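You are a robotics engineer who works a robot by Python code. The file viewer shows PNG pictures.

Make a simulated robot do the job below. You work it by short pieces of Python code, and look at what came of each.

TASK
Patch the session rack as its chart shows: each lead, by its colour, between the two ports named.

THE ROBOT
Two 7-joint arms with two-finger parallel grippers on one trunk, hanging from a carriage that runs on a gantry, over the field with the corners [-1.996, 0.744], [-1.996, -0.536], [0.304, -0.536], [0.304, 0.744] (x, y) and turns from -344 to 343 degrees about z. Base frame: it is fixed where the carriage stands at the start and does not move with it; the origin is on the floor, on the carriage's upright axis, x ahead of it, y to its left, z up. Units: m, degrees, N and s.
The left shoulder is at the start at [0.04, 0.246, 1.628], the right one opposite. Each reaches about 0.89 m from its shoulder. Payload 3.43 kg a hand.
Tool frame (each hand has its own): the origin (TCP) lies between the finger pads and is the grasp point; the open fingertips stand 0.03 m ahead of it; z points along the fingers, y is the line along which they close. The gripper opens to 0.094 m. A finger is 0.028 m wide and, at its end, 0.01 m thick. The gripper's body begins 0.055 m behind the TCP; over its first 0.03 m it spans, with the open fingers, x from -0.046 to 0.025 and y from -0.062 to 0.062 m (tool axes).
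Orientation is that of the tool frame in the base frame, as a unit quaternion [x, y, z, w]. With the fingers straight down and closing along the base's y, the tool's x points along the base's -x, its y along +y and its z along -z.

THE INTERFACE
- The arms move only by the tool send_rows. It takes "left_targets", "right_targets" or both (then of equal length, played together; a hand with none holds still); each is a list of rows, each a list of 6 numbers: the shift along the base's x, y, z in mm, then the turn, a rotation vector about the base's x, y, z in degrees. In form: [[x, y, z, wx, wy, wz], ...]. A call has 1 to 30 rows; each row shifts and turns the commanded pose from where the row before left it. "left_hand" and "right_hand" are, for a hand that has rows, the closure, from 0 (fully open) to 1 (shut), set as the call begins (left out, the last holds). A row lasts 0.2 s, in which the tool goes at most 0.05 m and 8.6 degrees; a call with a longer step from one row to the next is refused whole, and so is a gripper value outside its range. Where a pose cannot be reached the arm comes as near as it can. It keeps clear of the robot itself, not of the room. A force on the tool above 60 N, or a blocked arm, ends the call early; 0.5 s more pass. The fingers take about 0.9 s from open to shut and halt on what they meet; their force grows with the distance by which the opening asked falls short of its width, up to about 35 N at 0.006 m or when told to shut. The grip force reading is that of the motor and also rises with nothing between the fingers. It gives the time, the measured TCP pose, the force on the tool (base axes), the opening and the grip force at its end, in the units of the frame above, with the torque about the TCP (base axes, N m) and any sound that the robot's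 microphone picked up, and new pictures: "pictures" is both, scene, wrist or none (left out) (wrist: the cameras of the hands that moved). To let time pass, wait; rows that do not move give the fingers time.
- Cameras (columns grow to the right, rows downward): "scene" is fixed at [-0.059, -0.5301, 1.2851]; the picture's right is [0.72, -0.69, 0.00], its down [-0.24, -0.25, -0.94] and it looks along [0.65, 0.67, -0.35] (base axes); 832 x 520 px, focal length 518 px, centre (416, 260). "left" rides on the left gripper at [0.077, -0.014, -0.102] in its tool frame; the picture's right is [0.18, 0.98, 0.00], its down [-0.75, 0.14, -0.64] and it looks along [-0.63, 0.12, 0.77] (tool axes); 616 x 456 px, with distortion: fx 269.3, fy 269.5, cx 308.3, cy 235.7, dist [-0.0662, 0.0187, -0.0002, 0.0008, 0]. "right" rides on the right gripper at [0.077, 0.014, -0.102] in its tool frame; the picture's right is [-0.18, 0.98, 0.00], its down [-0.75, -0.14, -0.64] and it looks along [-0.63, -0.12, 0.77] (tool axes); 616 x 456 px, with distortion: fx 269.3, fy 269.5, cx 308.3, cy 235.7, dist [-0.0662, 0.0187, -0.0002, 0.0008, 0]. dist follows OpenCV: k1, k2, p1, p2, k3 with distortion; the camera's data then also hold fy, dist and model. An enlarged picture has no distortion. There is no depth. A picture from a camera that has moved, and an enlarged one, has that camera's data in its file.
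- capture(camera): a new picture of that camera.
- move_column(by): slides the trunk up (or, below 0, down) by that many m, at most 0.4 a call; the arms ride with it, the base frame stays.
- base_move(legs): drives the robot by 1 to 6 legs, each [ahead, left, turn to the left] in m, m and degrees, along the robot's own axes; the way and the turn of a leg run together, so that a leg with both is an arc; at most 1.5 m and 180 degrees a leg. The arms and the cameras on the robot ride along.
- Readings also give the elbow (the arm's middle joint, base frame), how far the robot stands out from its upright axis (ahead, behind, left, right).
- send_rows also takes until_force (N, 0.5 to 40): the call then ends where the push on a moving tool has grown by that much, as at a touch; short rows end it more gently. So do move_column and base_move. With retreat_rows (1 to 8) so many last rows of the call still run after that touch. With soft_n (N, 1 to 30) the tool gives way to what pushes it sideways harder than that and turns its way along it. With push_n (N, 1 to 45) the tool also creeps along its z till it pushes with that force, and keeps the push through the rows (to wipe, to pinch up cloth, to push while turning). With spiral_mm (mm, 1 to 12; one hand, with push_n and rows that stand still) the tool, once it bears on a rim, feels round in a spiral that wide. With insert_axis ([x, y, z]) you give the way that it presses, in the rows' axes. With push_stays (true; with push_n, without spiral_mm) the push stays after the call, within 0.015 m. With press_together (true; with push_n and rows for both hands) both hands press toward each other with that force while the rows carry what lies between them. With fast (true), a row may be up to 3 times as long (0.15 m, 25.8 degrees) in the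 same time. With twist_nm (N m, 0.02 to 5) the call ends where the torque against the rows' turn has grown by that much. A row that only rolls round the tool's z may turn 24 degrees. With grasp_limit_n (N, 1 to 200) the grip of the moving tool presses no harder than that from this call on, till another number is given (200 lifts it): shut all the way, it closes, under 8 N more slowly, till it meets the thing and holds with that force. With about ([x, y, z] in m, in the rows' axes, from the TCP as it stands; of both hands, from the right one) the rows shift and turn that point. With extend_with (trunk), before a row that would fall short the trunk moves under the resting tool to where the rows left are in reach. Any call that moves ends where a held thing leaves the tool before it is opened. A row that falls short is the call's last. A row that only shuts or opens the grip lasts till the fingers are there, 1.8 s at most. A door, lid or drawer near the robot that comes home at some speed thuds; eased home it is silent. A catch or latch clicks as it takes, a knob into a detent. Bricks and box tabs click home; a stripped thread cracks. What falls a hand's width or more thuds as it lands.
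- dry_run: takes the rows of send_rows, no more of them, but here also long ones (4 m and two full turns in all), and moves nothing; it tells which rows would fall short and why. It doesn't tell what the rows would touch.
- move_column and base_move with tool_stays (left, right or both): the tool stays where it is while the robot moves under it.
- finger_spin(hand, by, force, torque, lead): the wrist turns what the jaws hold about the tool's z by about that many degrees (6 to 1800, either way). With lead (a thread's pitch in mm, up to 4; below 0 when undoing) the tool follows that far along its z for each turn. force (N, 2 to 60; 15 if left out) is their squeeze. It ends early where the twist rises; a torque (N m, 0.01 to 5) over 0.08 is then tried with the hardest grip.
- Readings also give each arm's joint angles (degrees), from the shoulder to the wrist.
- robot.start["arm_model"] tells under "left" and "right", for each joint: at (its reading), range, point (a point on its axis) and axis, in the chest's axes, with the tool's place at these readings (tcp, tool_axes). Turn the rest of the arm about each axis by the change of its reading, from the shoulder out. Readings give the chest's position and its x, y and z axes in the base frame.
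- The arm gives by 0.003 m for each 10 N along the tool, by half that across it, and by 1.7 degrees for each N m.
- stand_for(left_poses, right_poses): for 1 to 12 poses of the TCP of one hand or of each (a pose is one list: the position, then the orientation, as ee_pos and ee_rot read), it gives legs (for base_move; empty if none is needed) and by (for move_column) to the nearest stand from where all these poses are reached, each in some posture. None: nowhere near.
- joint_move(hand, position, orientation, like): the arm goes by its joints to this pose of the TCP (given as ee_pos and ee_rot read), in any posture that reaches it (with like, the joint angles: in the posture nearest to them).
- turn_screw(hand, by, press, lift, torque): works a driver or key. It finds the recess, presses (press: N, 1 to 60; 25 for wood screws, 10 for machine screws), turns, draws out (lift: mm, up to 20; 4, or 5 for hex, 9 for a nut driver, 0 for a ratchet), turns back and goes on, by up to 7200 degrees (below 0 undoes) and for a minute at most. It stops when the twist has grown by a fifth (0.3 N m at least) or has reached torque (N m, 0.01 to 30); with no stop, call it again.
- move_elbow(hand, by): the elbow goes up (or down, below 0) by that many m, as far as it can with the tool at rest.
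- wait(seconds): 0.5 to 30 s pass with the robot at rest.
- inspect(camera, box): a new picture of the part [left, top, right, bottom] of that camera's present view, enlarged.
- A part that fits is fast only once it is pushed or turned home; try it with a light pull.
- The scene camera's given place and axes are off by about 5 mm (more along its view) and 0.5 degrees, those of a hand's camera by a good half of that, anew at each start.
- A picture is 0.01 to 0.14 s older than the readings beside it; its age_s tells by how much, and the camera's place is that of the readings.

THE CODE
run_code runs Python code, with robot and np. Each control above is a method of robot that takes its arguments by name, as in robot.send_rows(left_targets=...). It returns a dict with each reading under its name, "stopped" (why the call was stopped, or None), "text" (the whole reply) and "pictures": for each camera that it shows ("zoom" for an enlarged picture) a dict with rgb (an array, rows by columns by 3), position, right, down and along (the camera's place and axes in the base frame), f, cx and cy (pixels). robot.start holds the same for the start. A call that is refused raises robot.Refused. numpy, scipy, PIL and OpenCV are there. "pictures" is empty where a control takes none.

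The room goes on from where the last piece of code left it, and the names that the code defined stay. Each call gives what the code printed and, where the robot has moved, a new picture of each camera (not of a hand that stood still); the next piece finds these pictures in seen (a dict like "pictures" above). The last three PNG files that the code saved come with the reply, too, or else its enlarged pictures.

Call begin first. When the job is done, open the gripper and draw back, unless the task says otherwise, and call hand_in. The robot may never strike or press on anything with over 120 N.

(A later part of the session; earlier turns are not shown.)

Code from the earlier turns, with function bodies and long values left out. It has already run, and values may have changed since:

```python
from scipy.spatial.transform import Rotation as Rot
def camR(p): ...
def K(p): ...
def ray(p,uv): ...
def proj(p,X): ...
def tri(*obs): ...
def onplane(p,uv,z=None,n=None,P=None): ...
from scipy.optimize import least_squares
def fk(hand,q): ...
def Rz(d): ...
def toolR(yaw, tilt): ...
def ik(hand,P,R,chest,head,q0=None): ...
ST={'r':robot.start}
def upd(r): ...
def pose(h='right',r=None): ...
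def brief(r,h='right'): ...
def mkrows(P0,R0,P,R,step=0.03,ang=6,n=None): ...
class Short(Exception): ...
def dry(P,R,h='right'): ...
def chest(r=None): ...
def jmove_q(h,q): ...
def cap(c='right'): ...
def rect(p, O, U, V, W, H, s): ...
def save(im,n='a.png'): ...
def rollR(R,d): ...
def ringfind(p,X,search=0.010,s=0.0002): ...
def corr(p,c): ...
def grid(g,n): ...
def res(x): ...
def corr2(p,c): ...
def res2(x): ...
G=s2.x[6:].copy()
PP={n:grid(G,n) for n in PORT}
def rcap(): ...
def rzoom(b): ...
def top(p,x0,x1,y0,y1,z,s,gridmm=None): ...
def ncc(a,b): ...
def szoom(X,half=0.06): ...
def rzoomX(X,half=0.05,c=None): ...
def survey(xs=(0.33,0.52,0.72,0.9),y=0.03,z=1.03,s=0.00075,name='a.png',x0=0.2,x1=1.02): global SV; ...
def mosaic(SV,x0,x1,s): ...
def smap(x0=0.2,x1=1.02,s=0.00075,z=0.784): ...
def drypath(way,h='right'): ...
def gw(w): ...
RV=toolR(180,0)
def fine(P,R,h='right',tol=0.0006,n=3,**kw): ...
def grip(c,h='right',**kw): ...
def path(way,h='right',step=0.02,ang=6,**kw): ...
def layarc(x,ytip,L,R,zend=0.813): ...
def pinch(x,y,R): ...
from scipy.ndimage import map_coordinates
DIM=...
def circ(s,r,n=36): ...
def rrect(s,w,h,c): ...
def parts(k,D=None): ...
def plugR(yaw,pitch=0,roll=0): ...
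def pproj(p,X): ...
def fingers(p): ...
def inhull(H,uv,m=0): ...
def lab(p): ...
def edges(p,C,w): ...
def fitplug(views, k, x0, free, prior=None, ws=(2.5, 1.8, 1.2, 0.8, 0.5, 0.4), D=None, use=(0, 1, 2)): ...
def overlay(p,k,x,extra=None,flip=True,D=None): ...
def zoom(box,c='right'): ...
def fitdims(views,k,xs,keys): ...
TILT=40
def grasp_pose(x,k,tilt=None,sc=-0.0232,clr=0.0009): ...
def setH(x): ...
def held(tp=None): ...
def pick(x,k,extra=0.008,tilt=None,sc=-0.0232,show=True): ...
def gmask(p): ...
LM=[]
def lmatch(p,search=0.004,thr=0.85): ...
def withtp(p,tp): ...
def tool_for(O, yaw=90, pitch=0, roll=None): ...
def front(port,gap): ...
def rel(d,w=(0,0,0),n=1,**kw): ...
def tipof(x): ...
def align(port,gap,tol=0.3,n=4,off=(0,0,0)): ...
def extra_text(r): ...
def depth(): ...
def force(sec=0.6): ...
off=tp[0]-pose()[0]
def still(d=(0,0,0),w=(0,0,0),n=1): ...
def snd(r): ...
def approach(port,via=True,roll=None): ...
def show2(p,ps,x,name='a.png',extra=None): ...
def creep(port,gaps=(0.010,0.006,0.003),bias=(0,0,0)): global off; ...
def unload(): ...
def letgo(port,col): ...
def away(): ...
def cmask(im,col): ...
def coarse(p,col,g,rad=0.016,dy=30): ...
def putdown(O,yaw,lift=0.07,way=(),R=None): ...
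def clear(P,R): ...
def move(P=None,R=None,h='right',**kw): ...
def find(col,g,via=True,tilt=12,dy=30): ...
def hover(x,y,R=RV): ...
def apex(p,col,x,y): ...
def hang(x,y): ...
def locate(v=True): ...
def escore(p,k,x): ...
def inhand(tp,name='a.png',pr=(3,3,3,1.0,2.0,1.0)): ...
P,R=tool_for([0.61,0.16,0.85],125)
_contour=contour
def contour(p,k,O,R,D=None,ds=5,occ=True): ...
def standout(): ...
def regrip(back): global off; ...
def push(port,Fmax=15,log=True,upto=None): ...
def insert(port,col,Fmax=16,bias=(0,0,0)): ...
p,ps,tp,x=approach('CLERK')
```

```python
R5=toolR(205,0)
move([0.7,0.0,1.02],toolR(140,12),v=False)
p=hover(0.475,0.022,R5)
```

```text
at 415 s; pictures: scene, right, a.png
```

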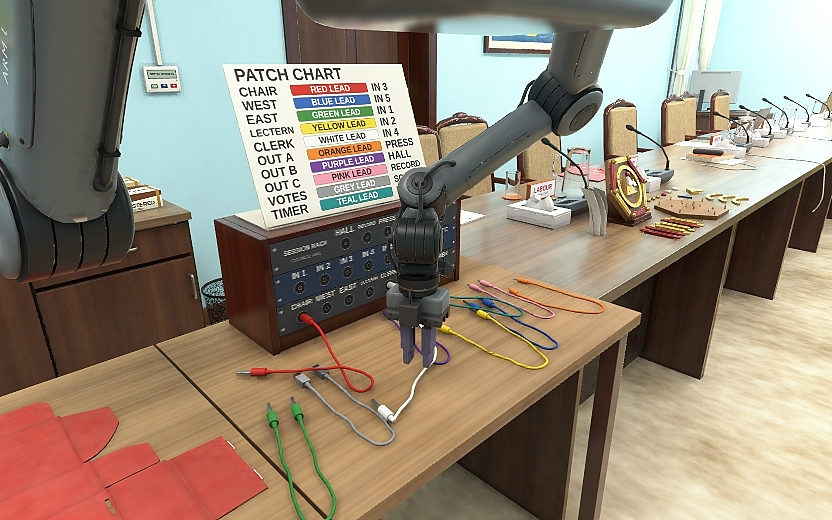

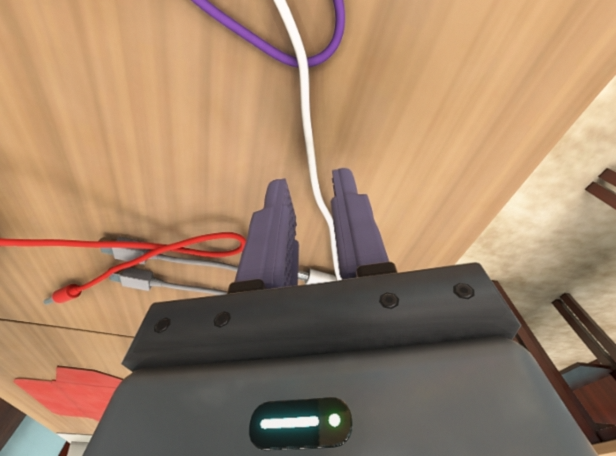

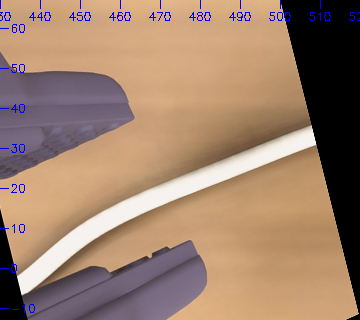

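```python
pinch(0.475,0.0205,R5)
R6=toolR(232,0)
path([([0.48,0.015,0.835],R5),([0.54,-0.015,0.835],toolR(220,0)),([0.59,-0.04,0.83],R6),([0.592,-0.04,0.8125],R6)],step=0.008,ang=4)
brief(ST['r']);grip(gw(0.02));move([0.592,-0.04,0.92],R6,v=False)
p=hover(0.553,0.028)
```

```text
right pos [0.4743 0.0206 0.8093] F [-0.3, -0.3, 0.3] M [0.01, -0.01, 0.0] w 0.0036 g 35.2 stop None
right pos [ 0.5922 -0.0382  0.8121] F [0.0, -0.5, 0.3] M [0.03, 0.01, -0.01] w 0.0041 g 21.8 stop None
at 431 s; pictures: scene, right, a.png
```

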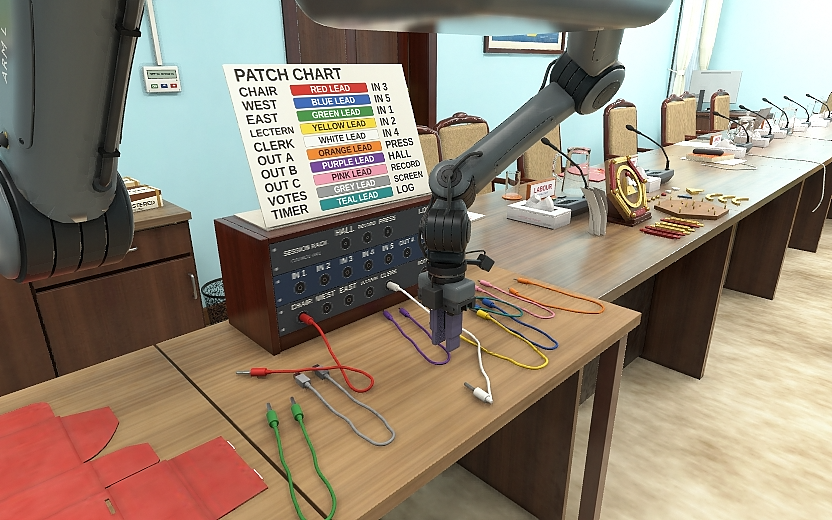

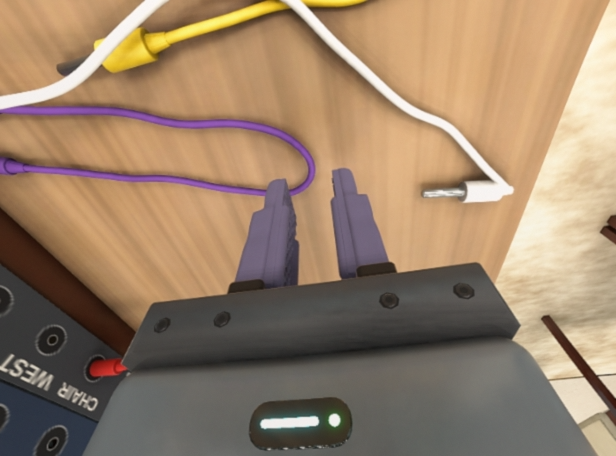

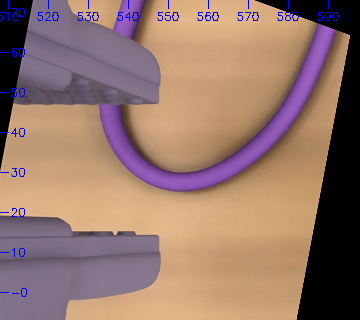

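```python
ok=drypath([([0.555,0.032,0.811],RV),([0.55,0.07,1.0],RV),([0.555,0.12,1.13],RV),([0.91,0.10,1.12],RV),([0.91,0.0,1.0],RV),([0.91,-0.11,0.815],RV)])
if ok:
    pinch(0.556,0.033,RV)
    path([([0.553,0.03,0.87],RV),([0.55,0.06,0.97],RV),([0.555,0.11,1.04],RV),([0.555,0.11,1.13],RV),([0.91,0.11,1.13],RV)],step=0.018)
    upd(robot.wait(seconds=2));brief(ST['r']);hang(0.91,0.11)
```

```text
14 every row is in reach
right pos [0.5575 0.0333 0.8106] F [-0.4, 0.2, -0.4] M [-0.01, -0.01, 0.01] w 0.0039 g 34.7 stop None
right pos [0.9101 0.1099 1.1308] F [-0.8, -0.1, -0.7] M [0.04, 0.01, 0.01] w 0.0041 g 21.8 stop None
at 445 s; pictures: scene, right, a.png
```

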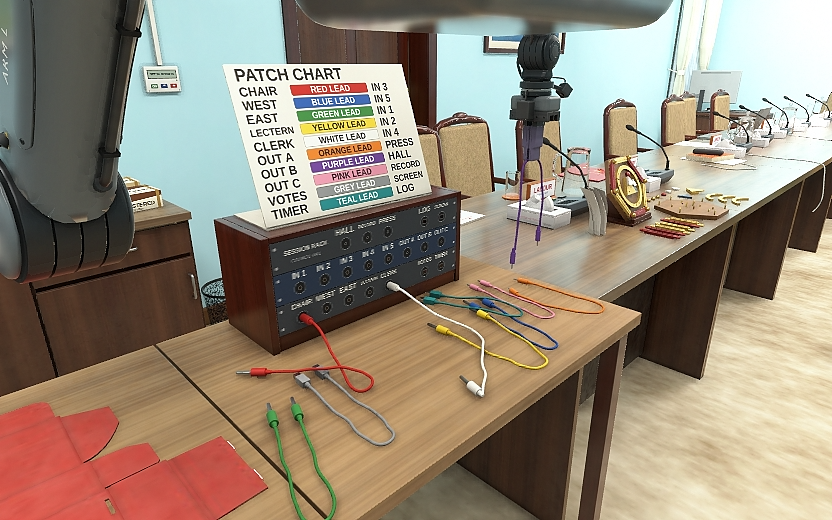

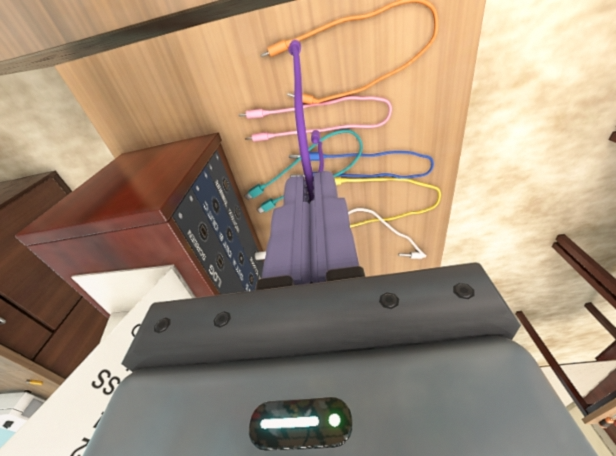

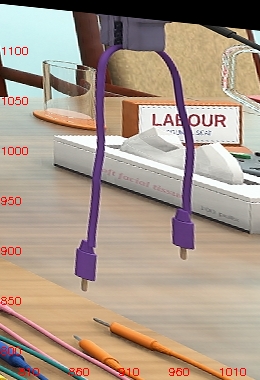

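```python
path([([0.90,0.15,1.075],RV)],step=0.01);upd(robot.wait(seconds=1))
path([([0.90,0.135,1.05],RV),([0.90,0.09,1.035],RV),([0.90,0.03,1.005],RV),([0.90,-0.03,0.96],RV),([0.90,-0.08,0.89],RV),([0.90,-0.105,0.813],RV)],step=0.014)
grip(gw(0.02));move([0.90,-0.105,0.93],RV,v=False)
move([0.85,0.0,1.02],toolR(135,12),v=False);away();save(smap())
```

```text
at 465 s; pictures: scene, right, a.png
```

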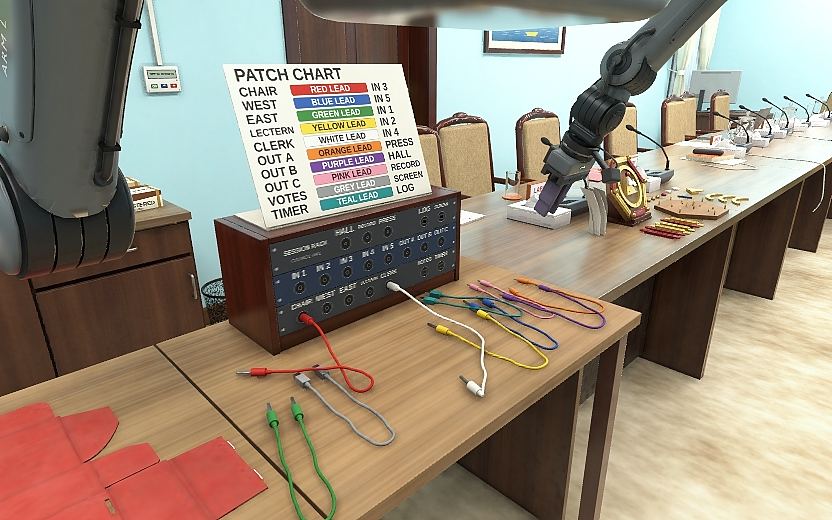

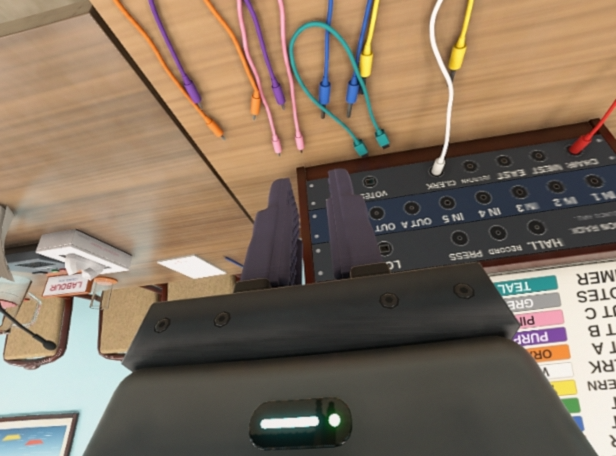

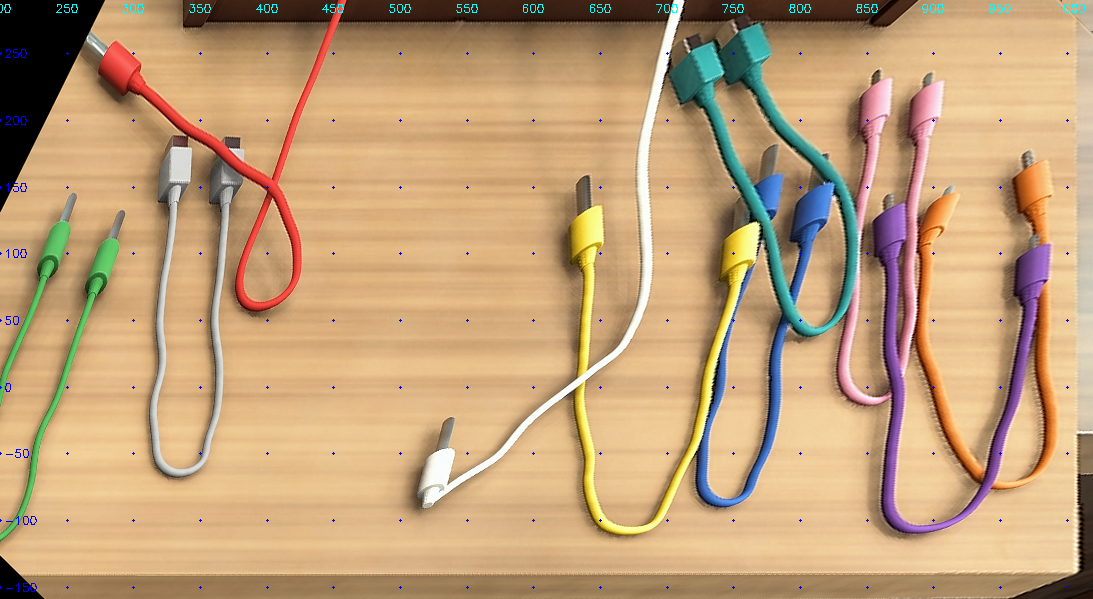

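```python
def pick(x,k,extra=0.008,sc=-0.0243,lift=0.05,clr=0.0009):
    D=DIM[k];w=2*D.get('w',D['r'])+extra
    P,R=grasp_pose(x,k,None,sc,clr)
    move(P+[0,0,0.06],R,v=False,grip=gw(w));fine(P+[0,0,0.022],R,tol=0.001,n=1)
    p=rzoomX(x[:3],0.035);x1,e,n=fitplug([p],k,x,[0,1,3],ws=(1.8,1.2,0.8,0.5),use=(0,1))
    Rp=plugR(x[3]);d=Rp.T@(x1[:3]-x[:3]);print('refit d',(d*1000).round(1),round(x1[3]-x[3],1),round(e,2))
    if abs(d[1])>0.004 or abs(d[0])>0.006 or abs(x1[3]-x[3])>5:save(overlay(p,k,x1));raise Short('refit far')
    x1[:3]=x[:3]+Rp@np.array([0.2*d[0],d[1],0])
    P,R=grasp_pose(x1,k,None,sc,clr);fine(P+[0,0,0.012],R,tol=0.0008,n=1)
    r=move(P,R,step=0.003,until_force=3,v=False)
    if r['stopped'] and pose()[0][2]>P[2]+0.002:print('early touch',pose()[0][2]-P[2]);raise Short()
    o=(pose()[0]-P)*1000
    r=grip(1.0,grasp_limit_n=200);r=grip(1.0);print('off',o.round(1),'w',r['right_gripper_width'],r['right_grasp_force'])
    if abs(r['right_gripper_width']+0.0014-2*D.get('w',D['r']))>0.002:raise Short('odd width')
    p=rzoomX(x1[:3],0.03);x2,e,n=fitplug([p],k,x1,[0,1,3],ws=(1.5,1.0,0.6,0.4))
    setH(x2);H=ST['H'][0].copy();H[1]=-0.0002;ST['H']=(H,toolR(0,TILT).T);ST['k']=k
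    move(pose()[0]+[0,0,lift],step=0.012,v=False);return x2
def measure(O,yaw=125,name='a.png',way=()):
    P,R=tool_for(O,yaw);path(list(way)+[(P,R)],step=0.014,ang=4);tp=locate();return inhand(tp,name)
x=find('yellow',[0.634,0.127,95])
pick(x,'L')
x=measure([0.58,0.16,0.85])
p,ps,tp,x=approach('LECTERN');show2(p,ps,x,'b.png',[PP['LECTERN']])
```

```text
yellow coarse [ 0.6325  0.123  92.    ] 0.4 fit [ 0.6324  0.1229 92.8911] 0.08
refit d [2.8 0.2 0. ] 0.8 0.19
off [ 3.2  1.3 -0.2] w 0.0132 34.8
loc [8, 0, 3] [-0.82 -0.24 -0.13] [-0.11 -0.04  0.06] 0.05
inhand los -4.5 d(a,l,u) [-4.5 -0.1  0.9] dang [-0.3 -0.   0. ] 0.04 166
H [-7.2 -0.3 37.5] [21.  -0.3  7.8] [-0.3  0.  -0. ]
loc [8, 4, 1] [ 0.45  0.45 -0.44] [-0.13  0.01  0.03] 0.05
at 482 s; pictures: scene, right, a.png, b.png
```

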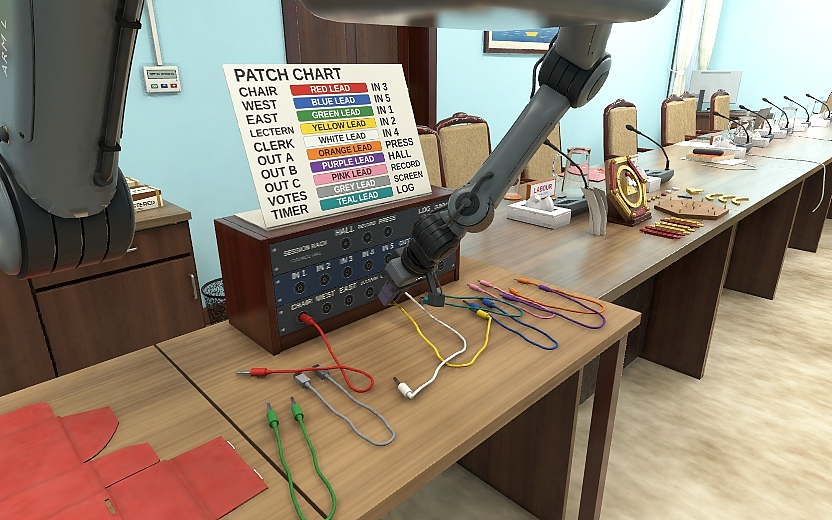

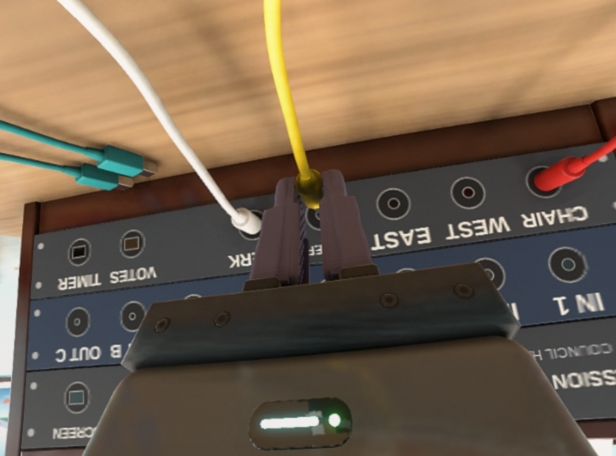

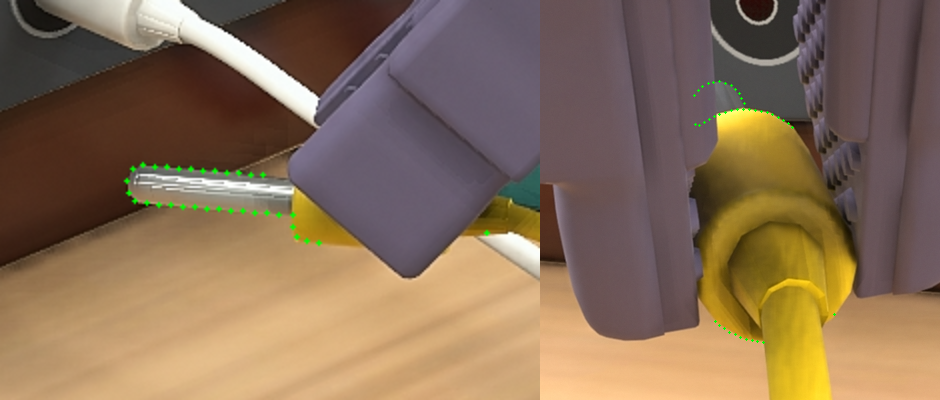

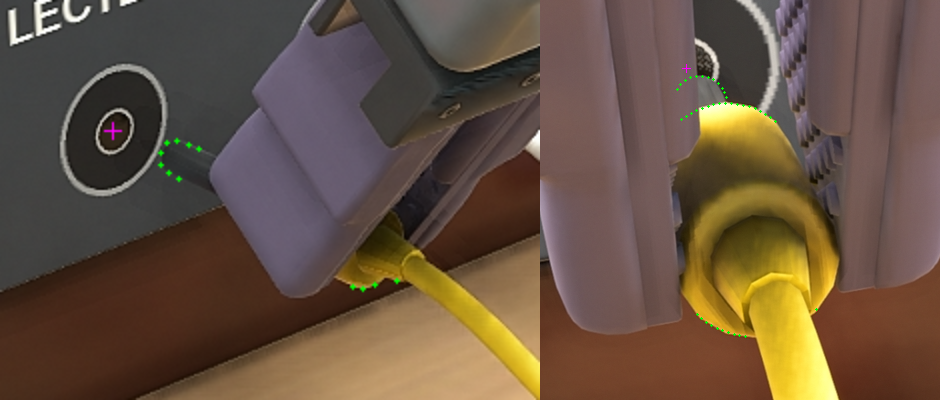

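```python
if '_sr' not in globals():_sr=robot.send_rows
ST['C']=pose()
def sr(**kw):
    r=_sr(**kw)
    if 'right_targets' in kw:
        P,R=ST['C']
        for row in kw['right_targets']:P=P+np.array(row[:3])/1000;R=Rot.from_rotvec(row[3:],degrees=True).as_matrix()@R
        Pm,Rm=pose('right',r);F=np.linalg.norm(r['right_contact_force']);L=np.linalg.norm(np.sum(np.array(kw['right_targets'])[:,:3],0))
        if r['stopped'] or 'out of reach' in r['text'] or (F<2.5 and np.linalg.norm(Pm-P)>0.006):P,R=Pm,Rm
        elif F<2.5 and L>8:
            P=P+0.25*(Pm-P);R=Rot.from_rotvec(0.25*Rot.from_matrix(Rm@R.T).as_rotvec()).as_matrix()@R
        ST['C']=(P,R);ST.setdefault('log',[]).append((Pm-P)*1000)
    return r
robot.send_rows=sr
def _move(P=None,R=None,h='right',step=0.03,ang=6,grip=None,v=True,tol=0.006,**kw):
    P0,R0=ST['C'] if h=='right' else pose(h);P=P0 if P is None else np.array(P,float);R=R0 if R is None else R
    rows=mkrows(P0,R0,P,R,step,ang)
    for i in range(0,len(rows),30):
        a={h+'_targets':rows[i:i+30]}
        if grip is not None:a[h+'_hand']=grip
        r=upd(robot.send_rows(**a,**kw))
        if r['stopped'] or 'out of reach' in r['text']:break
    if v:brief(r,h)
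    if 'out of reach' in r['text'] or (r['stopped'] and 'until_force' not in kw):
        print(r['text']);raise Short()
    return r
def fine(P,R,h='right',tol=0,n=0,**kw): return move(P,R,h=h,v=False,**kw)
def path(way,h='right',step=0.02,ang=6,**kw):
    P0,R0=ST['C'];rows=[]
    for P,R in way:
        if clear(np.array(P,float),R)<0.004:raise Short('too near the rack')
        rows+=mkrows(P0,R0,P,R,step,ang);P0,R0=np.array(P,float),R
    for i in range(0,len(rows),30):
        r=upd(robot.send_rows(**{h+'_targets':rows[i:i+30]},**kw))
        if r['stopped'] or 'out of reach' in r['text']:
            print(r['text']);raise Short()
    return r
print(insert('LECTERN','yellow'))
away();save(smap(),'b.png');print(np.array(ST['log'][-5:]).round(1))
```

```text
pre [ 0.31  2.53 -0.4 ] [89.9  0.3 -0.2]
entry [ 0.1  5.  -0.4] [-0.9  0.6 -0.9]
(5.1, -1, 0, 0) (8.8, 0, 0, 0) (10.7, 1, -1, 1) (11.2, -1, -4, 1) (15.5, -1, -2, -2) (18.0, 0, -5, 0) (19.3, 0, -7, 2) (19.6, 0, -8, 1) (19.7, 1, -8, 0) (20.2, 0, -13, 2) (20.3, 0, -12, 2) (25.2, 1, -9, -1) (26.6, 2, -9, -1) (28.7, 0, -9, -1)
regrip, standout 24.0 0.0134 [-0.7, -0.7, -0.1]
(28.9, -1, -3, 0) (28.9, -2, -3, -1) (29.6, 0, -7, 3) (29.6, 0, -8, 0) (30.7, 0, -8, 1, 'heard: snap') (31.4, 0, -8, -1) (31.2, 1, -11, 1) (31.2, -1, -13, 2)
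yellow LECTERN seat mm [-0.1  0.5  0.3] [90.2  0.3]
True
[[ 0.9 -0.4 -0.2]
 [ 1.3 -0.4 -0.9]
 [ 2.  -0.3 -1.2]
 [-0.6 -0.6  0.2]
 [ 1.  -1.  -0.2]]
at 528 s; pictures: scene, right, c.png, b.png
```

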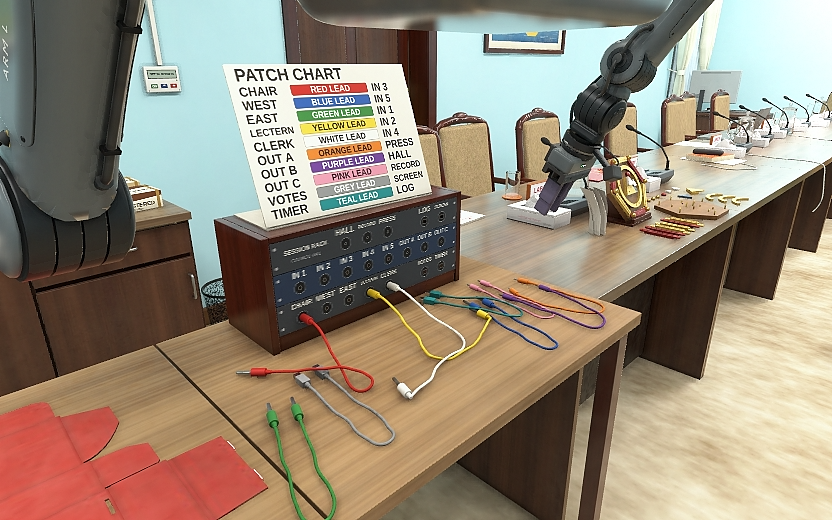

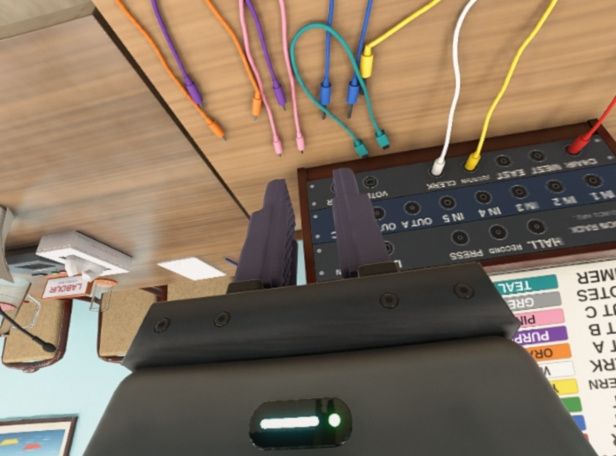

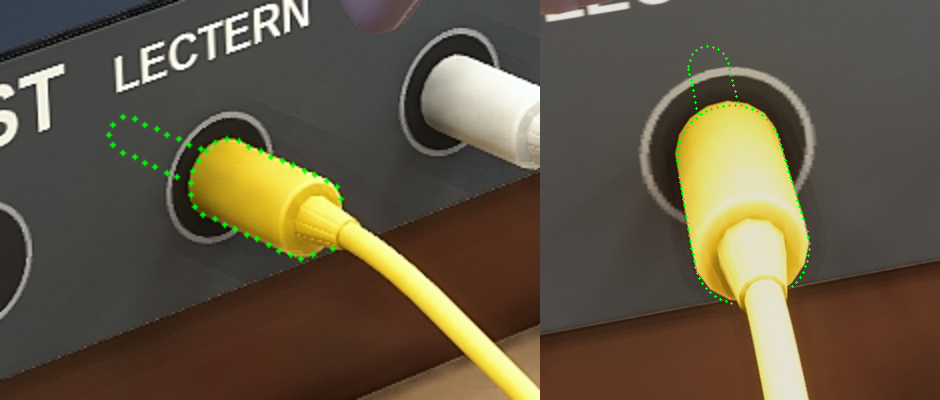

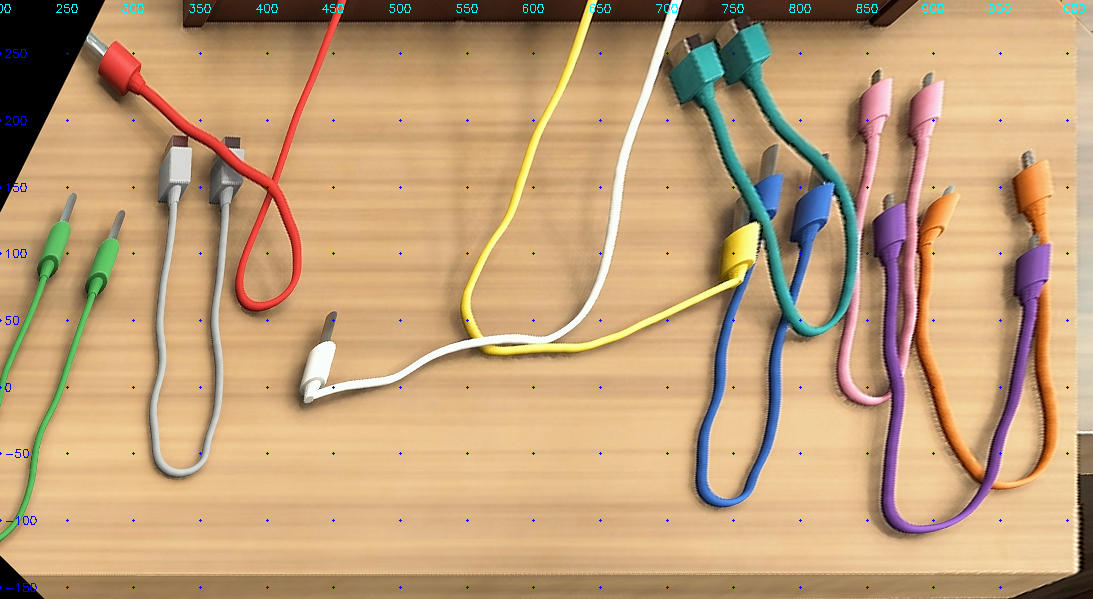

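```python
x=find('white',[0.441,0.028,76])
p=rzoomX(x[:3],0.1);save(top(p,0.40,0.50,-0.04,0.07,0.785,0.0003,20),'b.png')
```

```text
white coarse [ 0.436   0.0235 76.    ] 0.83 fit [ 0.4362  0.0232 74.5275] 0.08
at 532 s; pictures: scene, right, a.png, b.png
```

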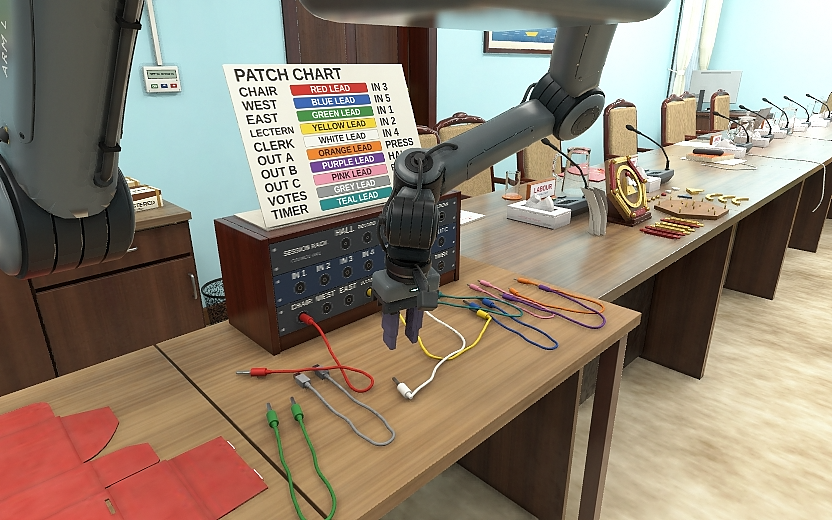

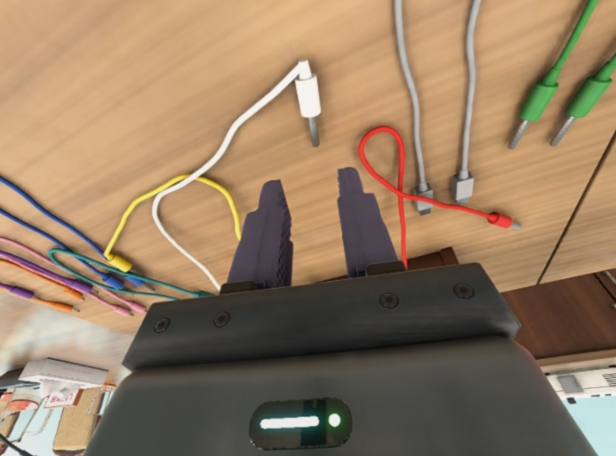

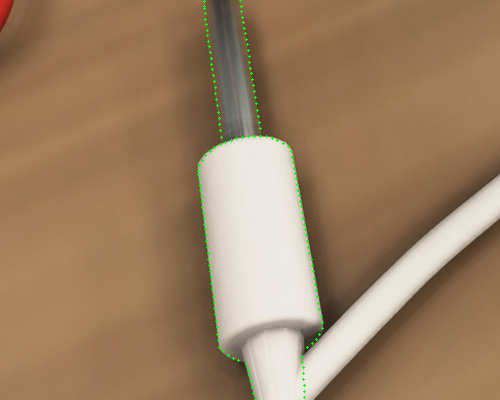

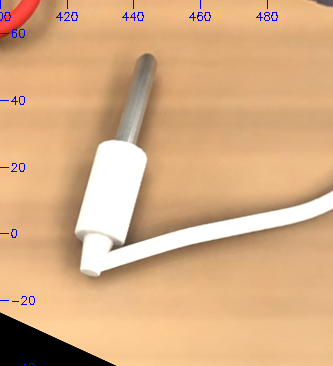

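```python
pick(x,'L',sc=-0.0125,lift=0.07)
x=measure([0.50,0.13,0.87],yaw=120)
p,ps,tp,x=approach('IN4');show2(p,ps,x,'b.png',[PP['IN4']])
```

```text
refit d [ 0.5 -1.5  0. ] -0.0 0.09
off [ 0.1  0.  -0.6] w 0.0135 34.4
loc [11, 0, 5] [ 0.34 -0.23  0.55] [ 0.06 -0.11 -0.01] 0.04
inhand los -2.5 d(a,l,u) [-2.1 -0.1  0.6] dang [-0.4 -0.3  0. ] 0.03 174
H [ 1.5 -0.3 30.3] [ 9.7 -0.3  7.8] [-0.4  0.3 -0. ]
loc [22, 16, 8] [ 0.26 -0.41 -0.89] [ 0.07  0.   -0.01] 0.03
at 547 s; pictures: scene, right, a.png, b.png
```

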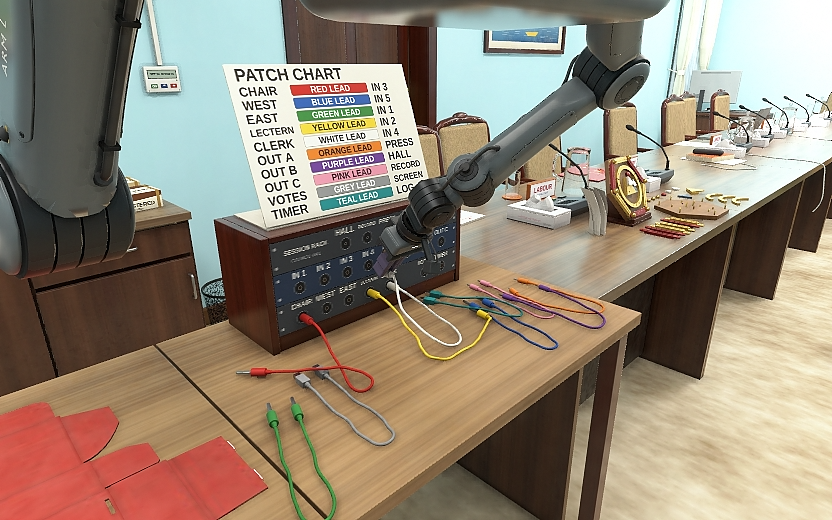

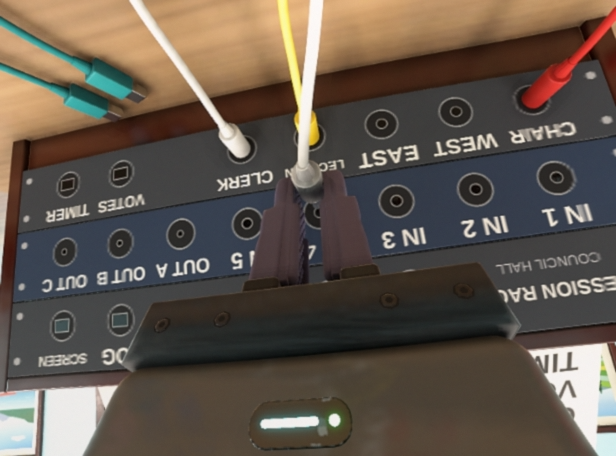

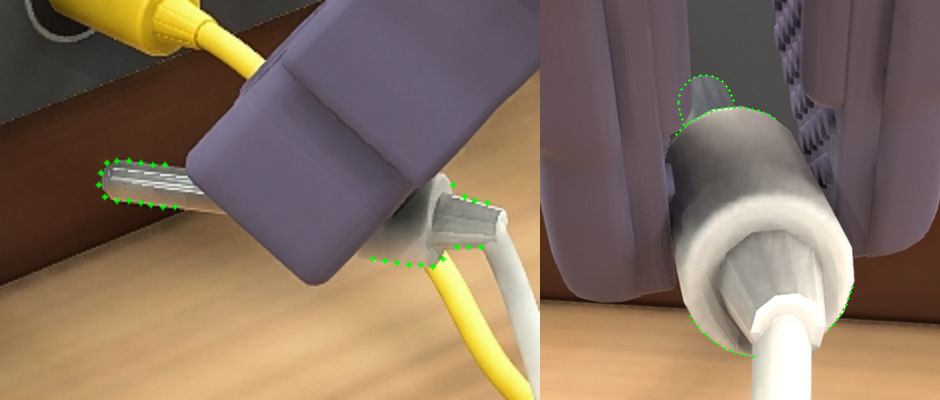

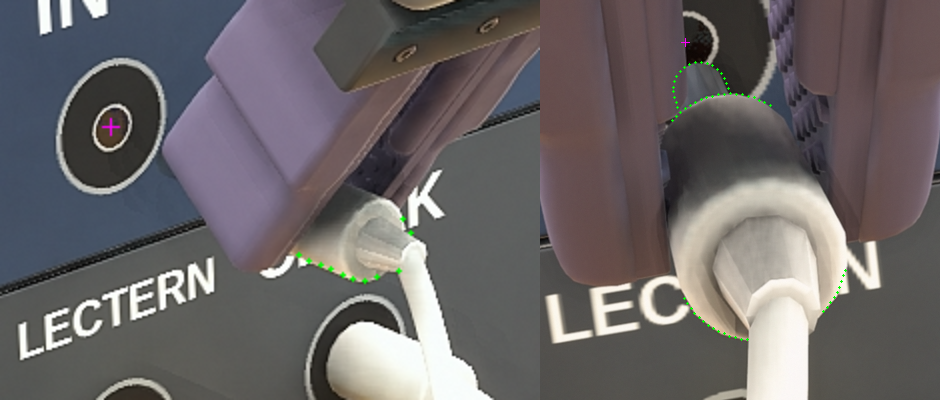

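```python
def insert(port,col,Fmax=16,bias=(0,0,0)):
    e=creep(port,bias=bias);L=DIM[ST['k']]['ls']*1000
    r=rel([e[0],e[1]+3,e[2]],n=6,until_force=4);r,F,M=still();print('entry',depth().round(1),F)
    if F[1]<-3 and depth()[1]<1.8:
        rel([0,-6,0],n=3);print('on the rim');return False
    so=standout();snap=False
    if so<21.5:
        upto=L-(21.5-so)-2;snap,F=push(port,Fmax if so>17 else 11,upto=upto)
        if depth()[1]<upto-2.5:print('stuck early');unload();return False
        if not snap:regrip(24.5-so)
    if not snap:snap,F=push(port,Fmax)
    if not snap:print('no snap');unload();return False
    unload();letgo(port,col);return True
if insert('IN4','white'):
    x=find('green',[0.241,0.112,70])
```

```text
pre [-0.22  3.22  0.18] [90.1  0.  -0.2]
entry [ 1.6  1.6 -1.9] [ 0.4 -0.2  0. ]
(4.4, 0, 0, 1) (8.2, -1, -1, 0) (10.1, 0, -2, 1) (11.3, -1, -3, 1) (14.9, 0, -3, 1) (16.3, 1, -3, 0)
regrip, standout 25.1 0.0135 [-0.1, -0.1, 0.1]
(17.6, 0, -4, 2) (17.8, 0, -7, 0) (19.6, 0, -9, 2) (19.9, 0, -11, 3) (20.2, 0, -13, 2) (20.3, -1, -12, 0) (24.0, 1, -8, -1) (25.0, -1, -10, -1) (28.7, 0, -10, 0) (28.2, -1, -9, -2) (30.5, 0, -10, -1, 'heard: snap') (30.5, 0, -13, 0)
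white IN4 seat mm [-0.1  0.6  0.2] [90.3  0.1]
green coarse [ 0.2435  0.1115 70.    ] 0.9 fit [ 0.243   0.1106 70.2959] 0.0
at 588 s; pictures: scene, right, c.png, a.png
```

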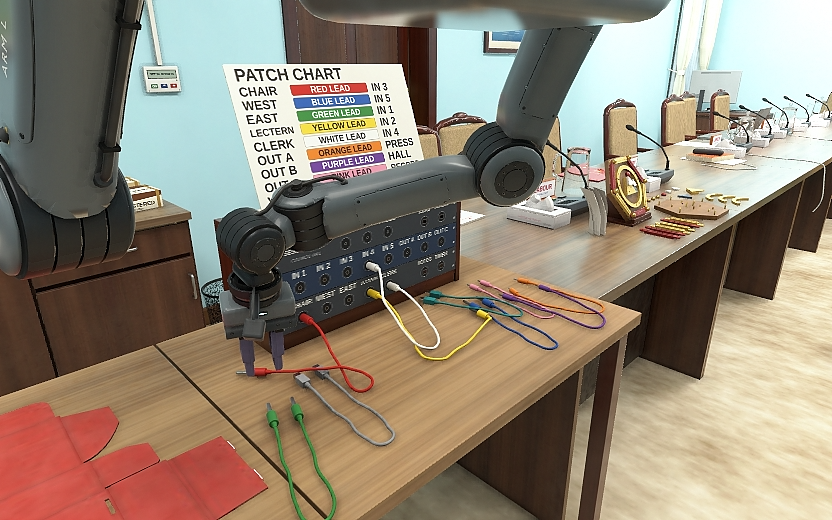

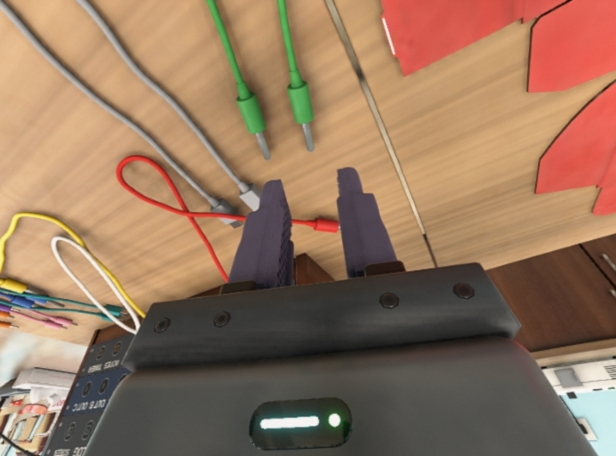

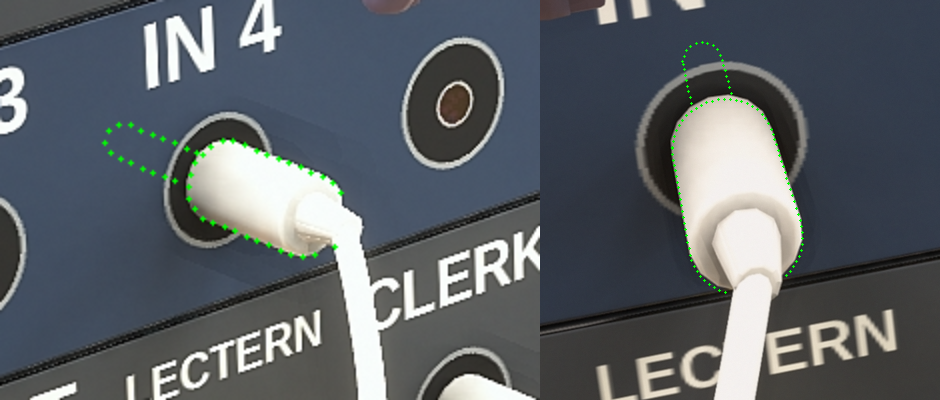

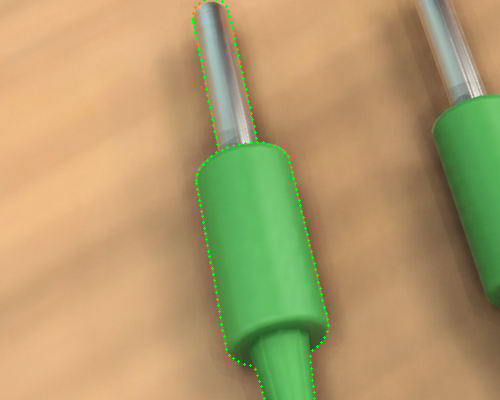

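```python
x=find('green',[0.279,0.098,70],via=False)
pick(x,'L',sc=-0.026,lift=0.09)
x=measure([0.46,0.14,0.875],yaw=118)
p,ps,tp,x=approach('EAST');show2(p,ps,x,'b.png',[PP['EAST']])
```

```text
green coarse [ 0.28   0.099 70.   ] 0.9 fit [ 0.2795  0.0979 70.174 ] 0.01
refit d [-1.9  0.2  0. ] 0.1 0.05
off [0.5 0.8 0.1] w 0.0132 35.0
loc [10, 0, 4] [0.16 0.29 0.36] [-0.    0.08  0.03] 0.03
inhand los -2.0 d(a,l,u) [-1.7 -0.3  0.4] dang [-0.6 -0.3  0. ] 0.01 174
H [-8.4 -0.5 39.7] [23.4 -0.5  7. ] [-0.6  0.3  0. ]
loc [9, 3, 1] [-0.09  1.66  0.89] [-0.08 -0.1  -0.22] 0.06
at 603 s; pictures: scene, right, a.png, b.png
```

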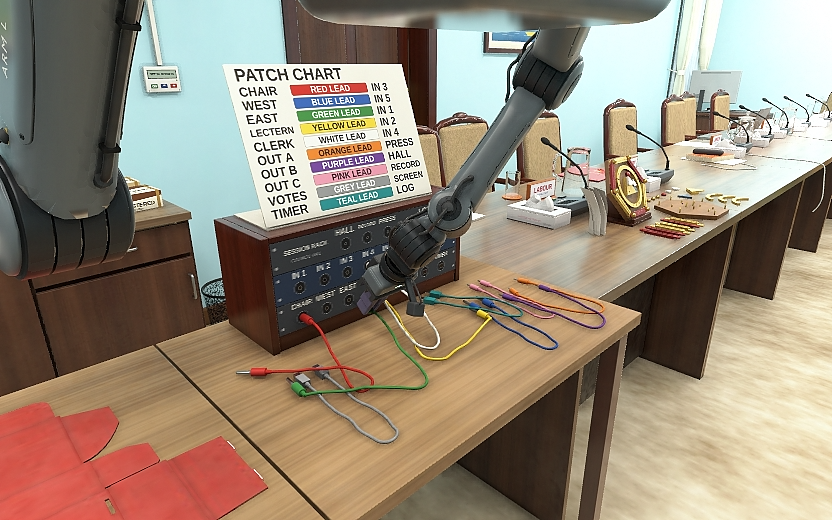

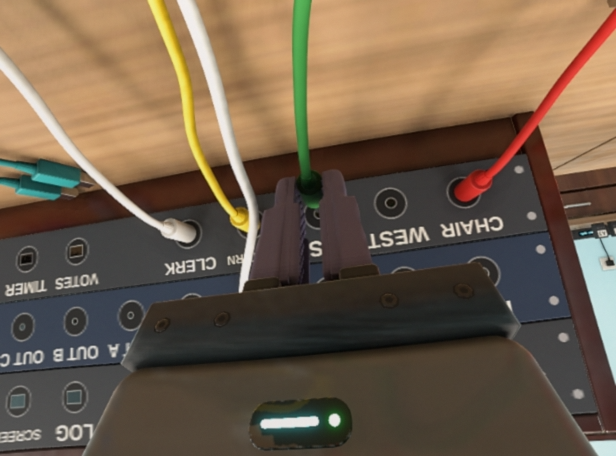

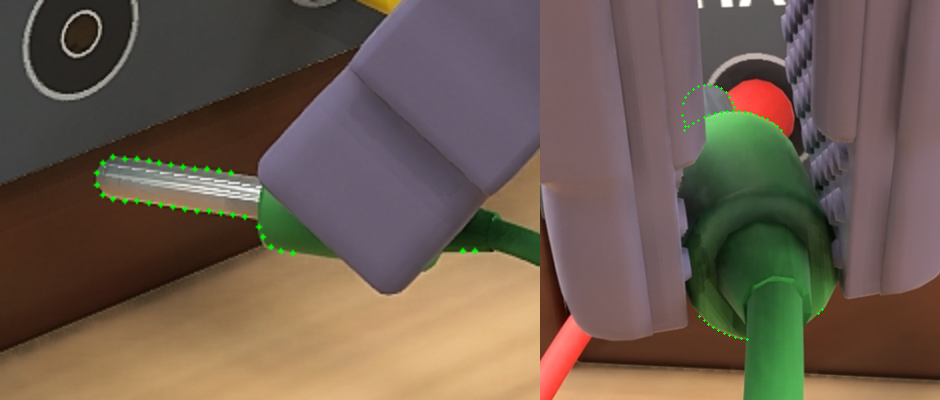

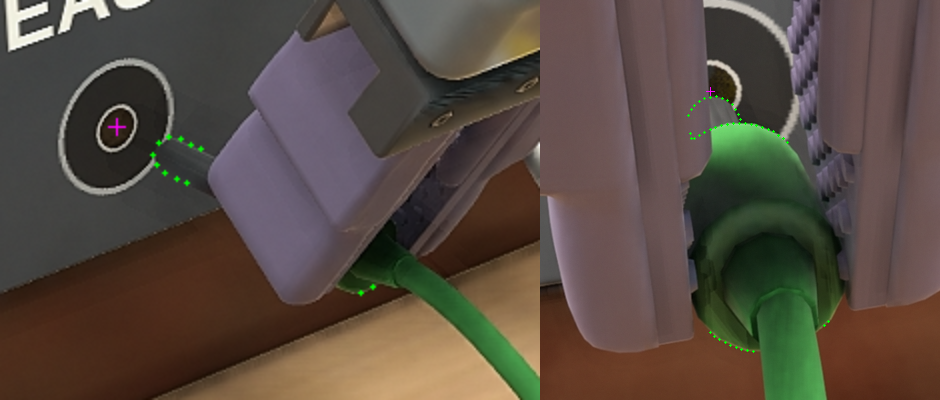

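```python
if insert('EAST','green'):
    away();save(smap(),'b.png')
```

```text
pre [-0.89  2.35  0.46] [90.2  0.1 -0.1]
entry [-0.1  2.  -1.6] [ 1.6 -0.9 -1.4]
(5.7, 1, -1, 0) (10.6, 1, 0, -1) (10.8, 0, -2, 1) (11.4, 0, -4, 1) (14.5, 1, -5, 0) (17.4, 1, -6, 0) (16.8, 0, -8, 0) (17.2, -1, -9, 0) (19.2, 0, -11, 2) (19.7, 0, -13, 1) (20.2, 2, -14, 2) (20.4, 1, -15, 1) (23.3, 0, -9, -2) (24.8, -1, -11, -2) (26.7, 0, -10, 0) (29.6, 0, -11, -2, 'heard: snap') (29.6, -1, -14, 1)
green EAST seat mm [-0.1  0.4  0.2] [90.8  0.2]
at 638 s; pictures: scene, right, c.png, b.png
```

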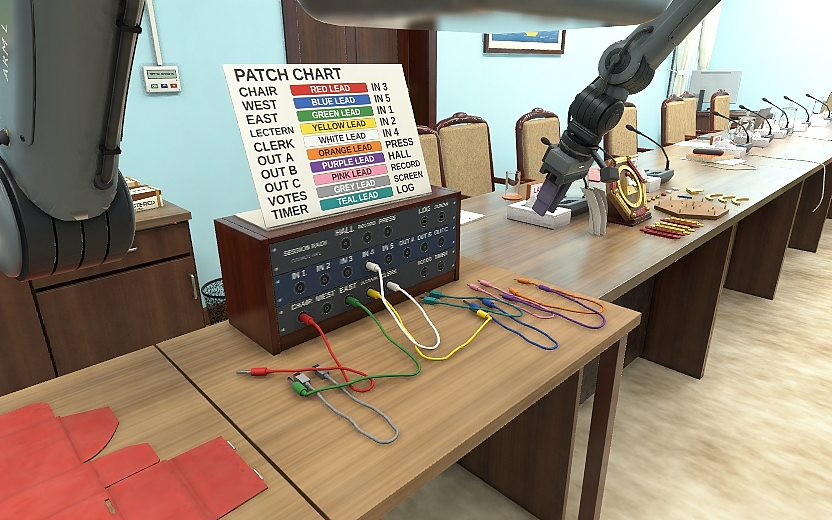

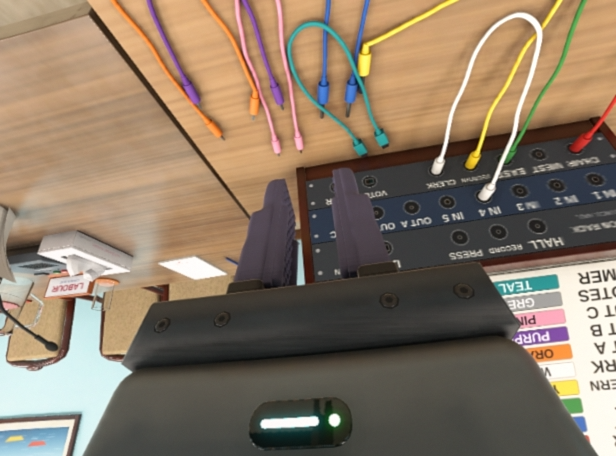

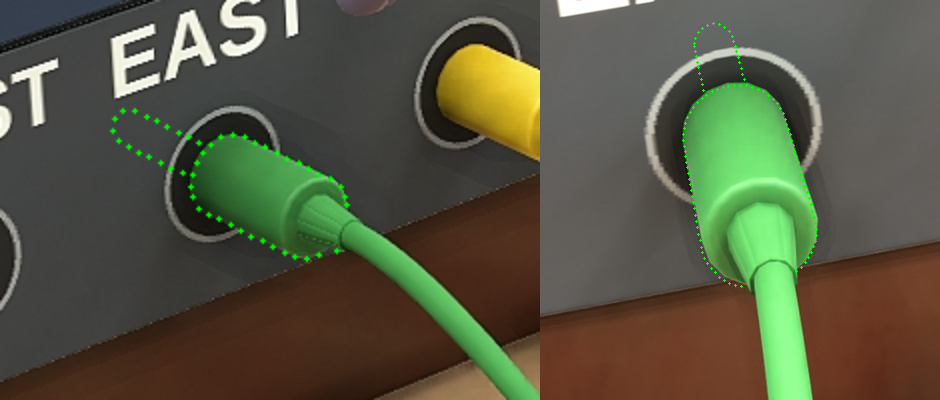

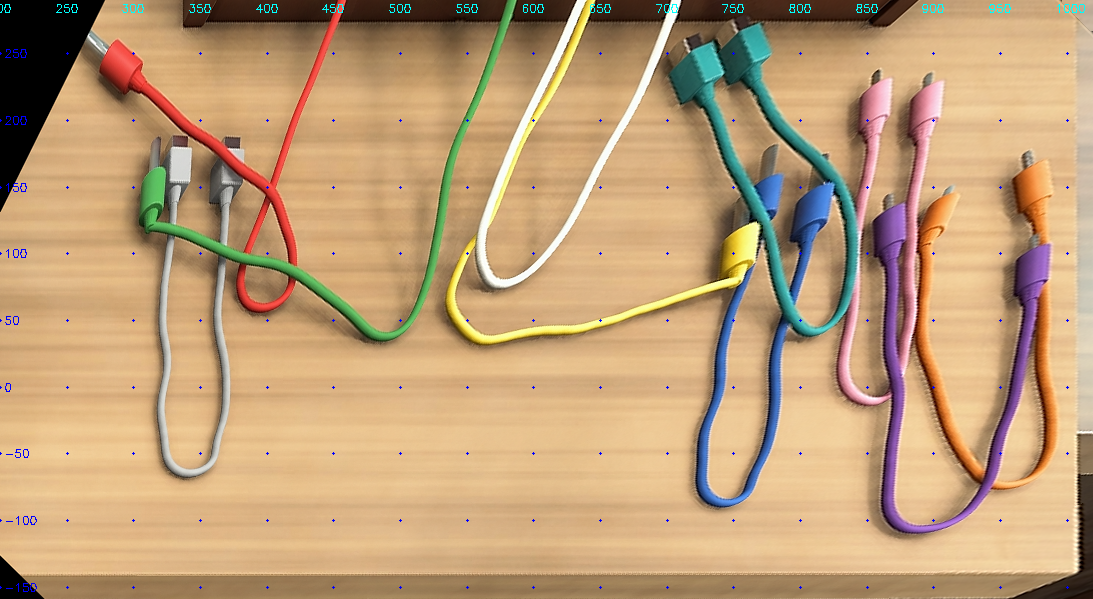

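```python
def pinch(x,y,R,z=0.8106):
    move([x,y,0.825],R,v=False)
    r=move([x,y,z],R,step=0.004,until_force=4,v=False)
    r=grip(1.0,grasp_limit_n=20);brief(r)
    if not 0.0025<r['right_gripper_width']<0.0055:raise Short('pinch width')
def cordat(p,col,x,y,rad=0.012):
    s=0.00025;im=top(p,x-0.02,x+0.02,y-0.02,y+0.02,0.782,s);m=cmask(im,col)>0;jj,ii=np.nonzero(m);X=np.c_[x-0.02+ii*s,y+0.02-jj*s]
    X=X[np.linalg.norm(X-[x,y],axis=1)<rad];c=X.mean(0);v=np.linalg.svd(X-c)[2][0];return c,np.degrees(np.arctan2(v[1],v[0]))%180
R5=toolR(195,0)
move([0.75,0.0,1.02],toolR(140,12),v=False)
p=hover(0.67,0.053,R5);c,a=cordat(p,'yellow',0.67,0.053);print(c,a)
assert np.linalg.norm(c-[0.67,0.053])<0.007
pinch(c[0],c[1],R5)
R6=toolR(170,0)
path([([0.665,0.045,0.835],R5),([0.62,-0.02,0.835],R5),([0.56,-0.07,0.83],R6),([0.555,-0.075,0.8125],R6)],step=0.008,ang=4)
grip(gw(0.02));move([0.555,-0.075,0.93],R6,v=False)
p=hover(0.808,0.045)
```

```text
[0.6697 0.0564] 19.594746955548487
right pos [0.671  0.0549 0.8102] F [0.2, -0.7, 0.3] M [-0.01, -0.01, -0.02] w 0.0039 g 34.5 stop None
at 658 s; pictures: scene, right, a.png
```

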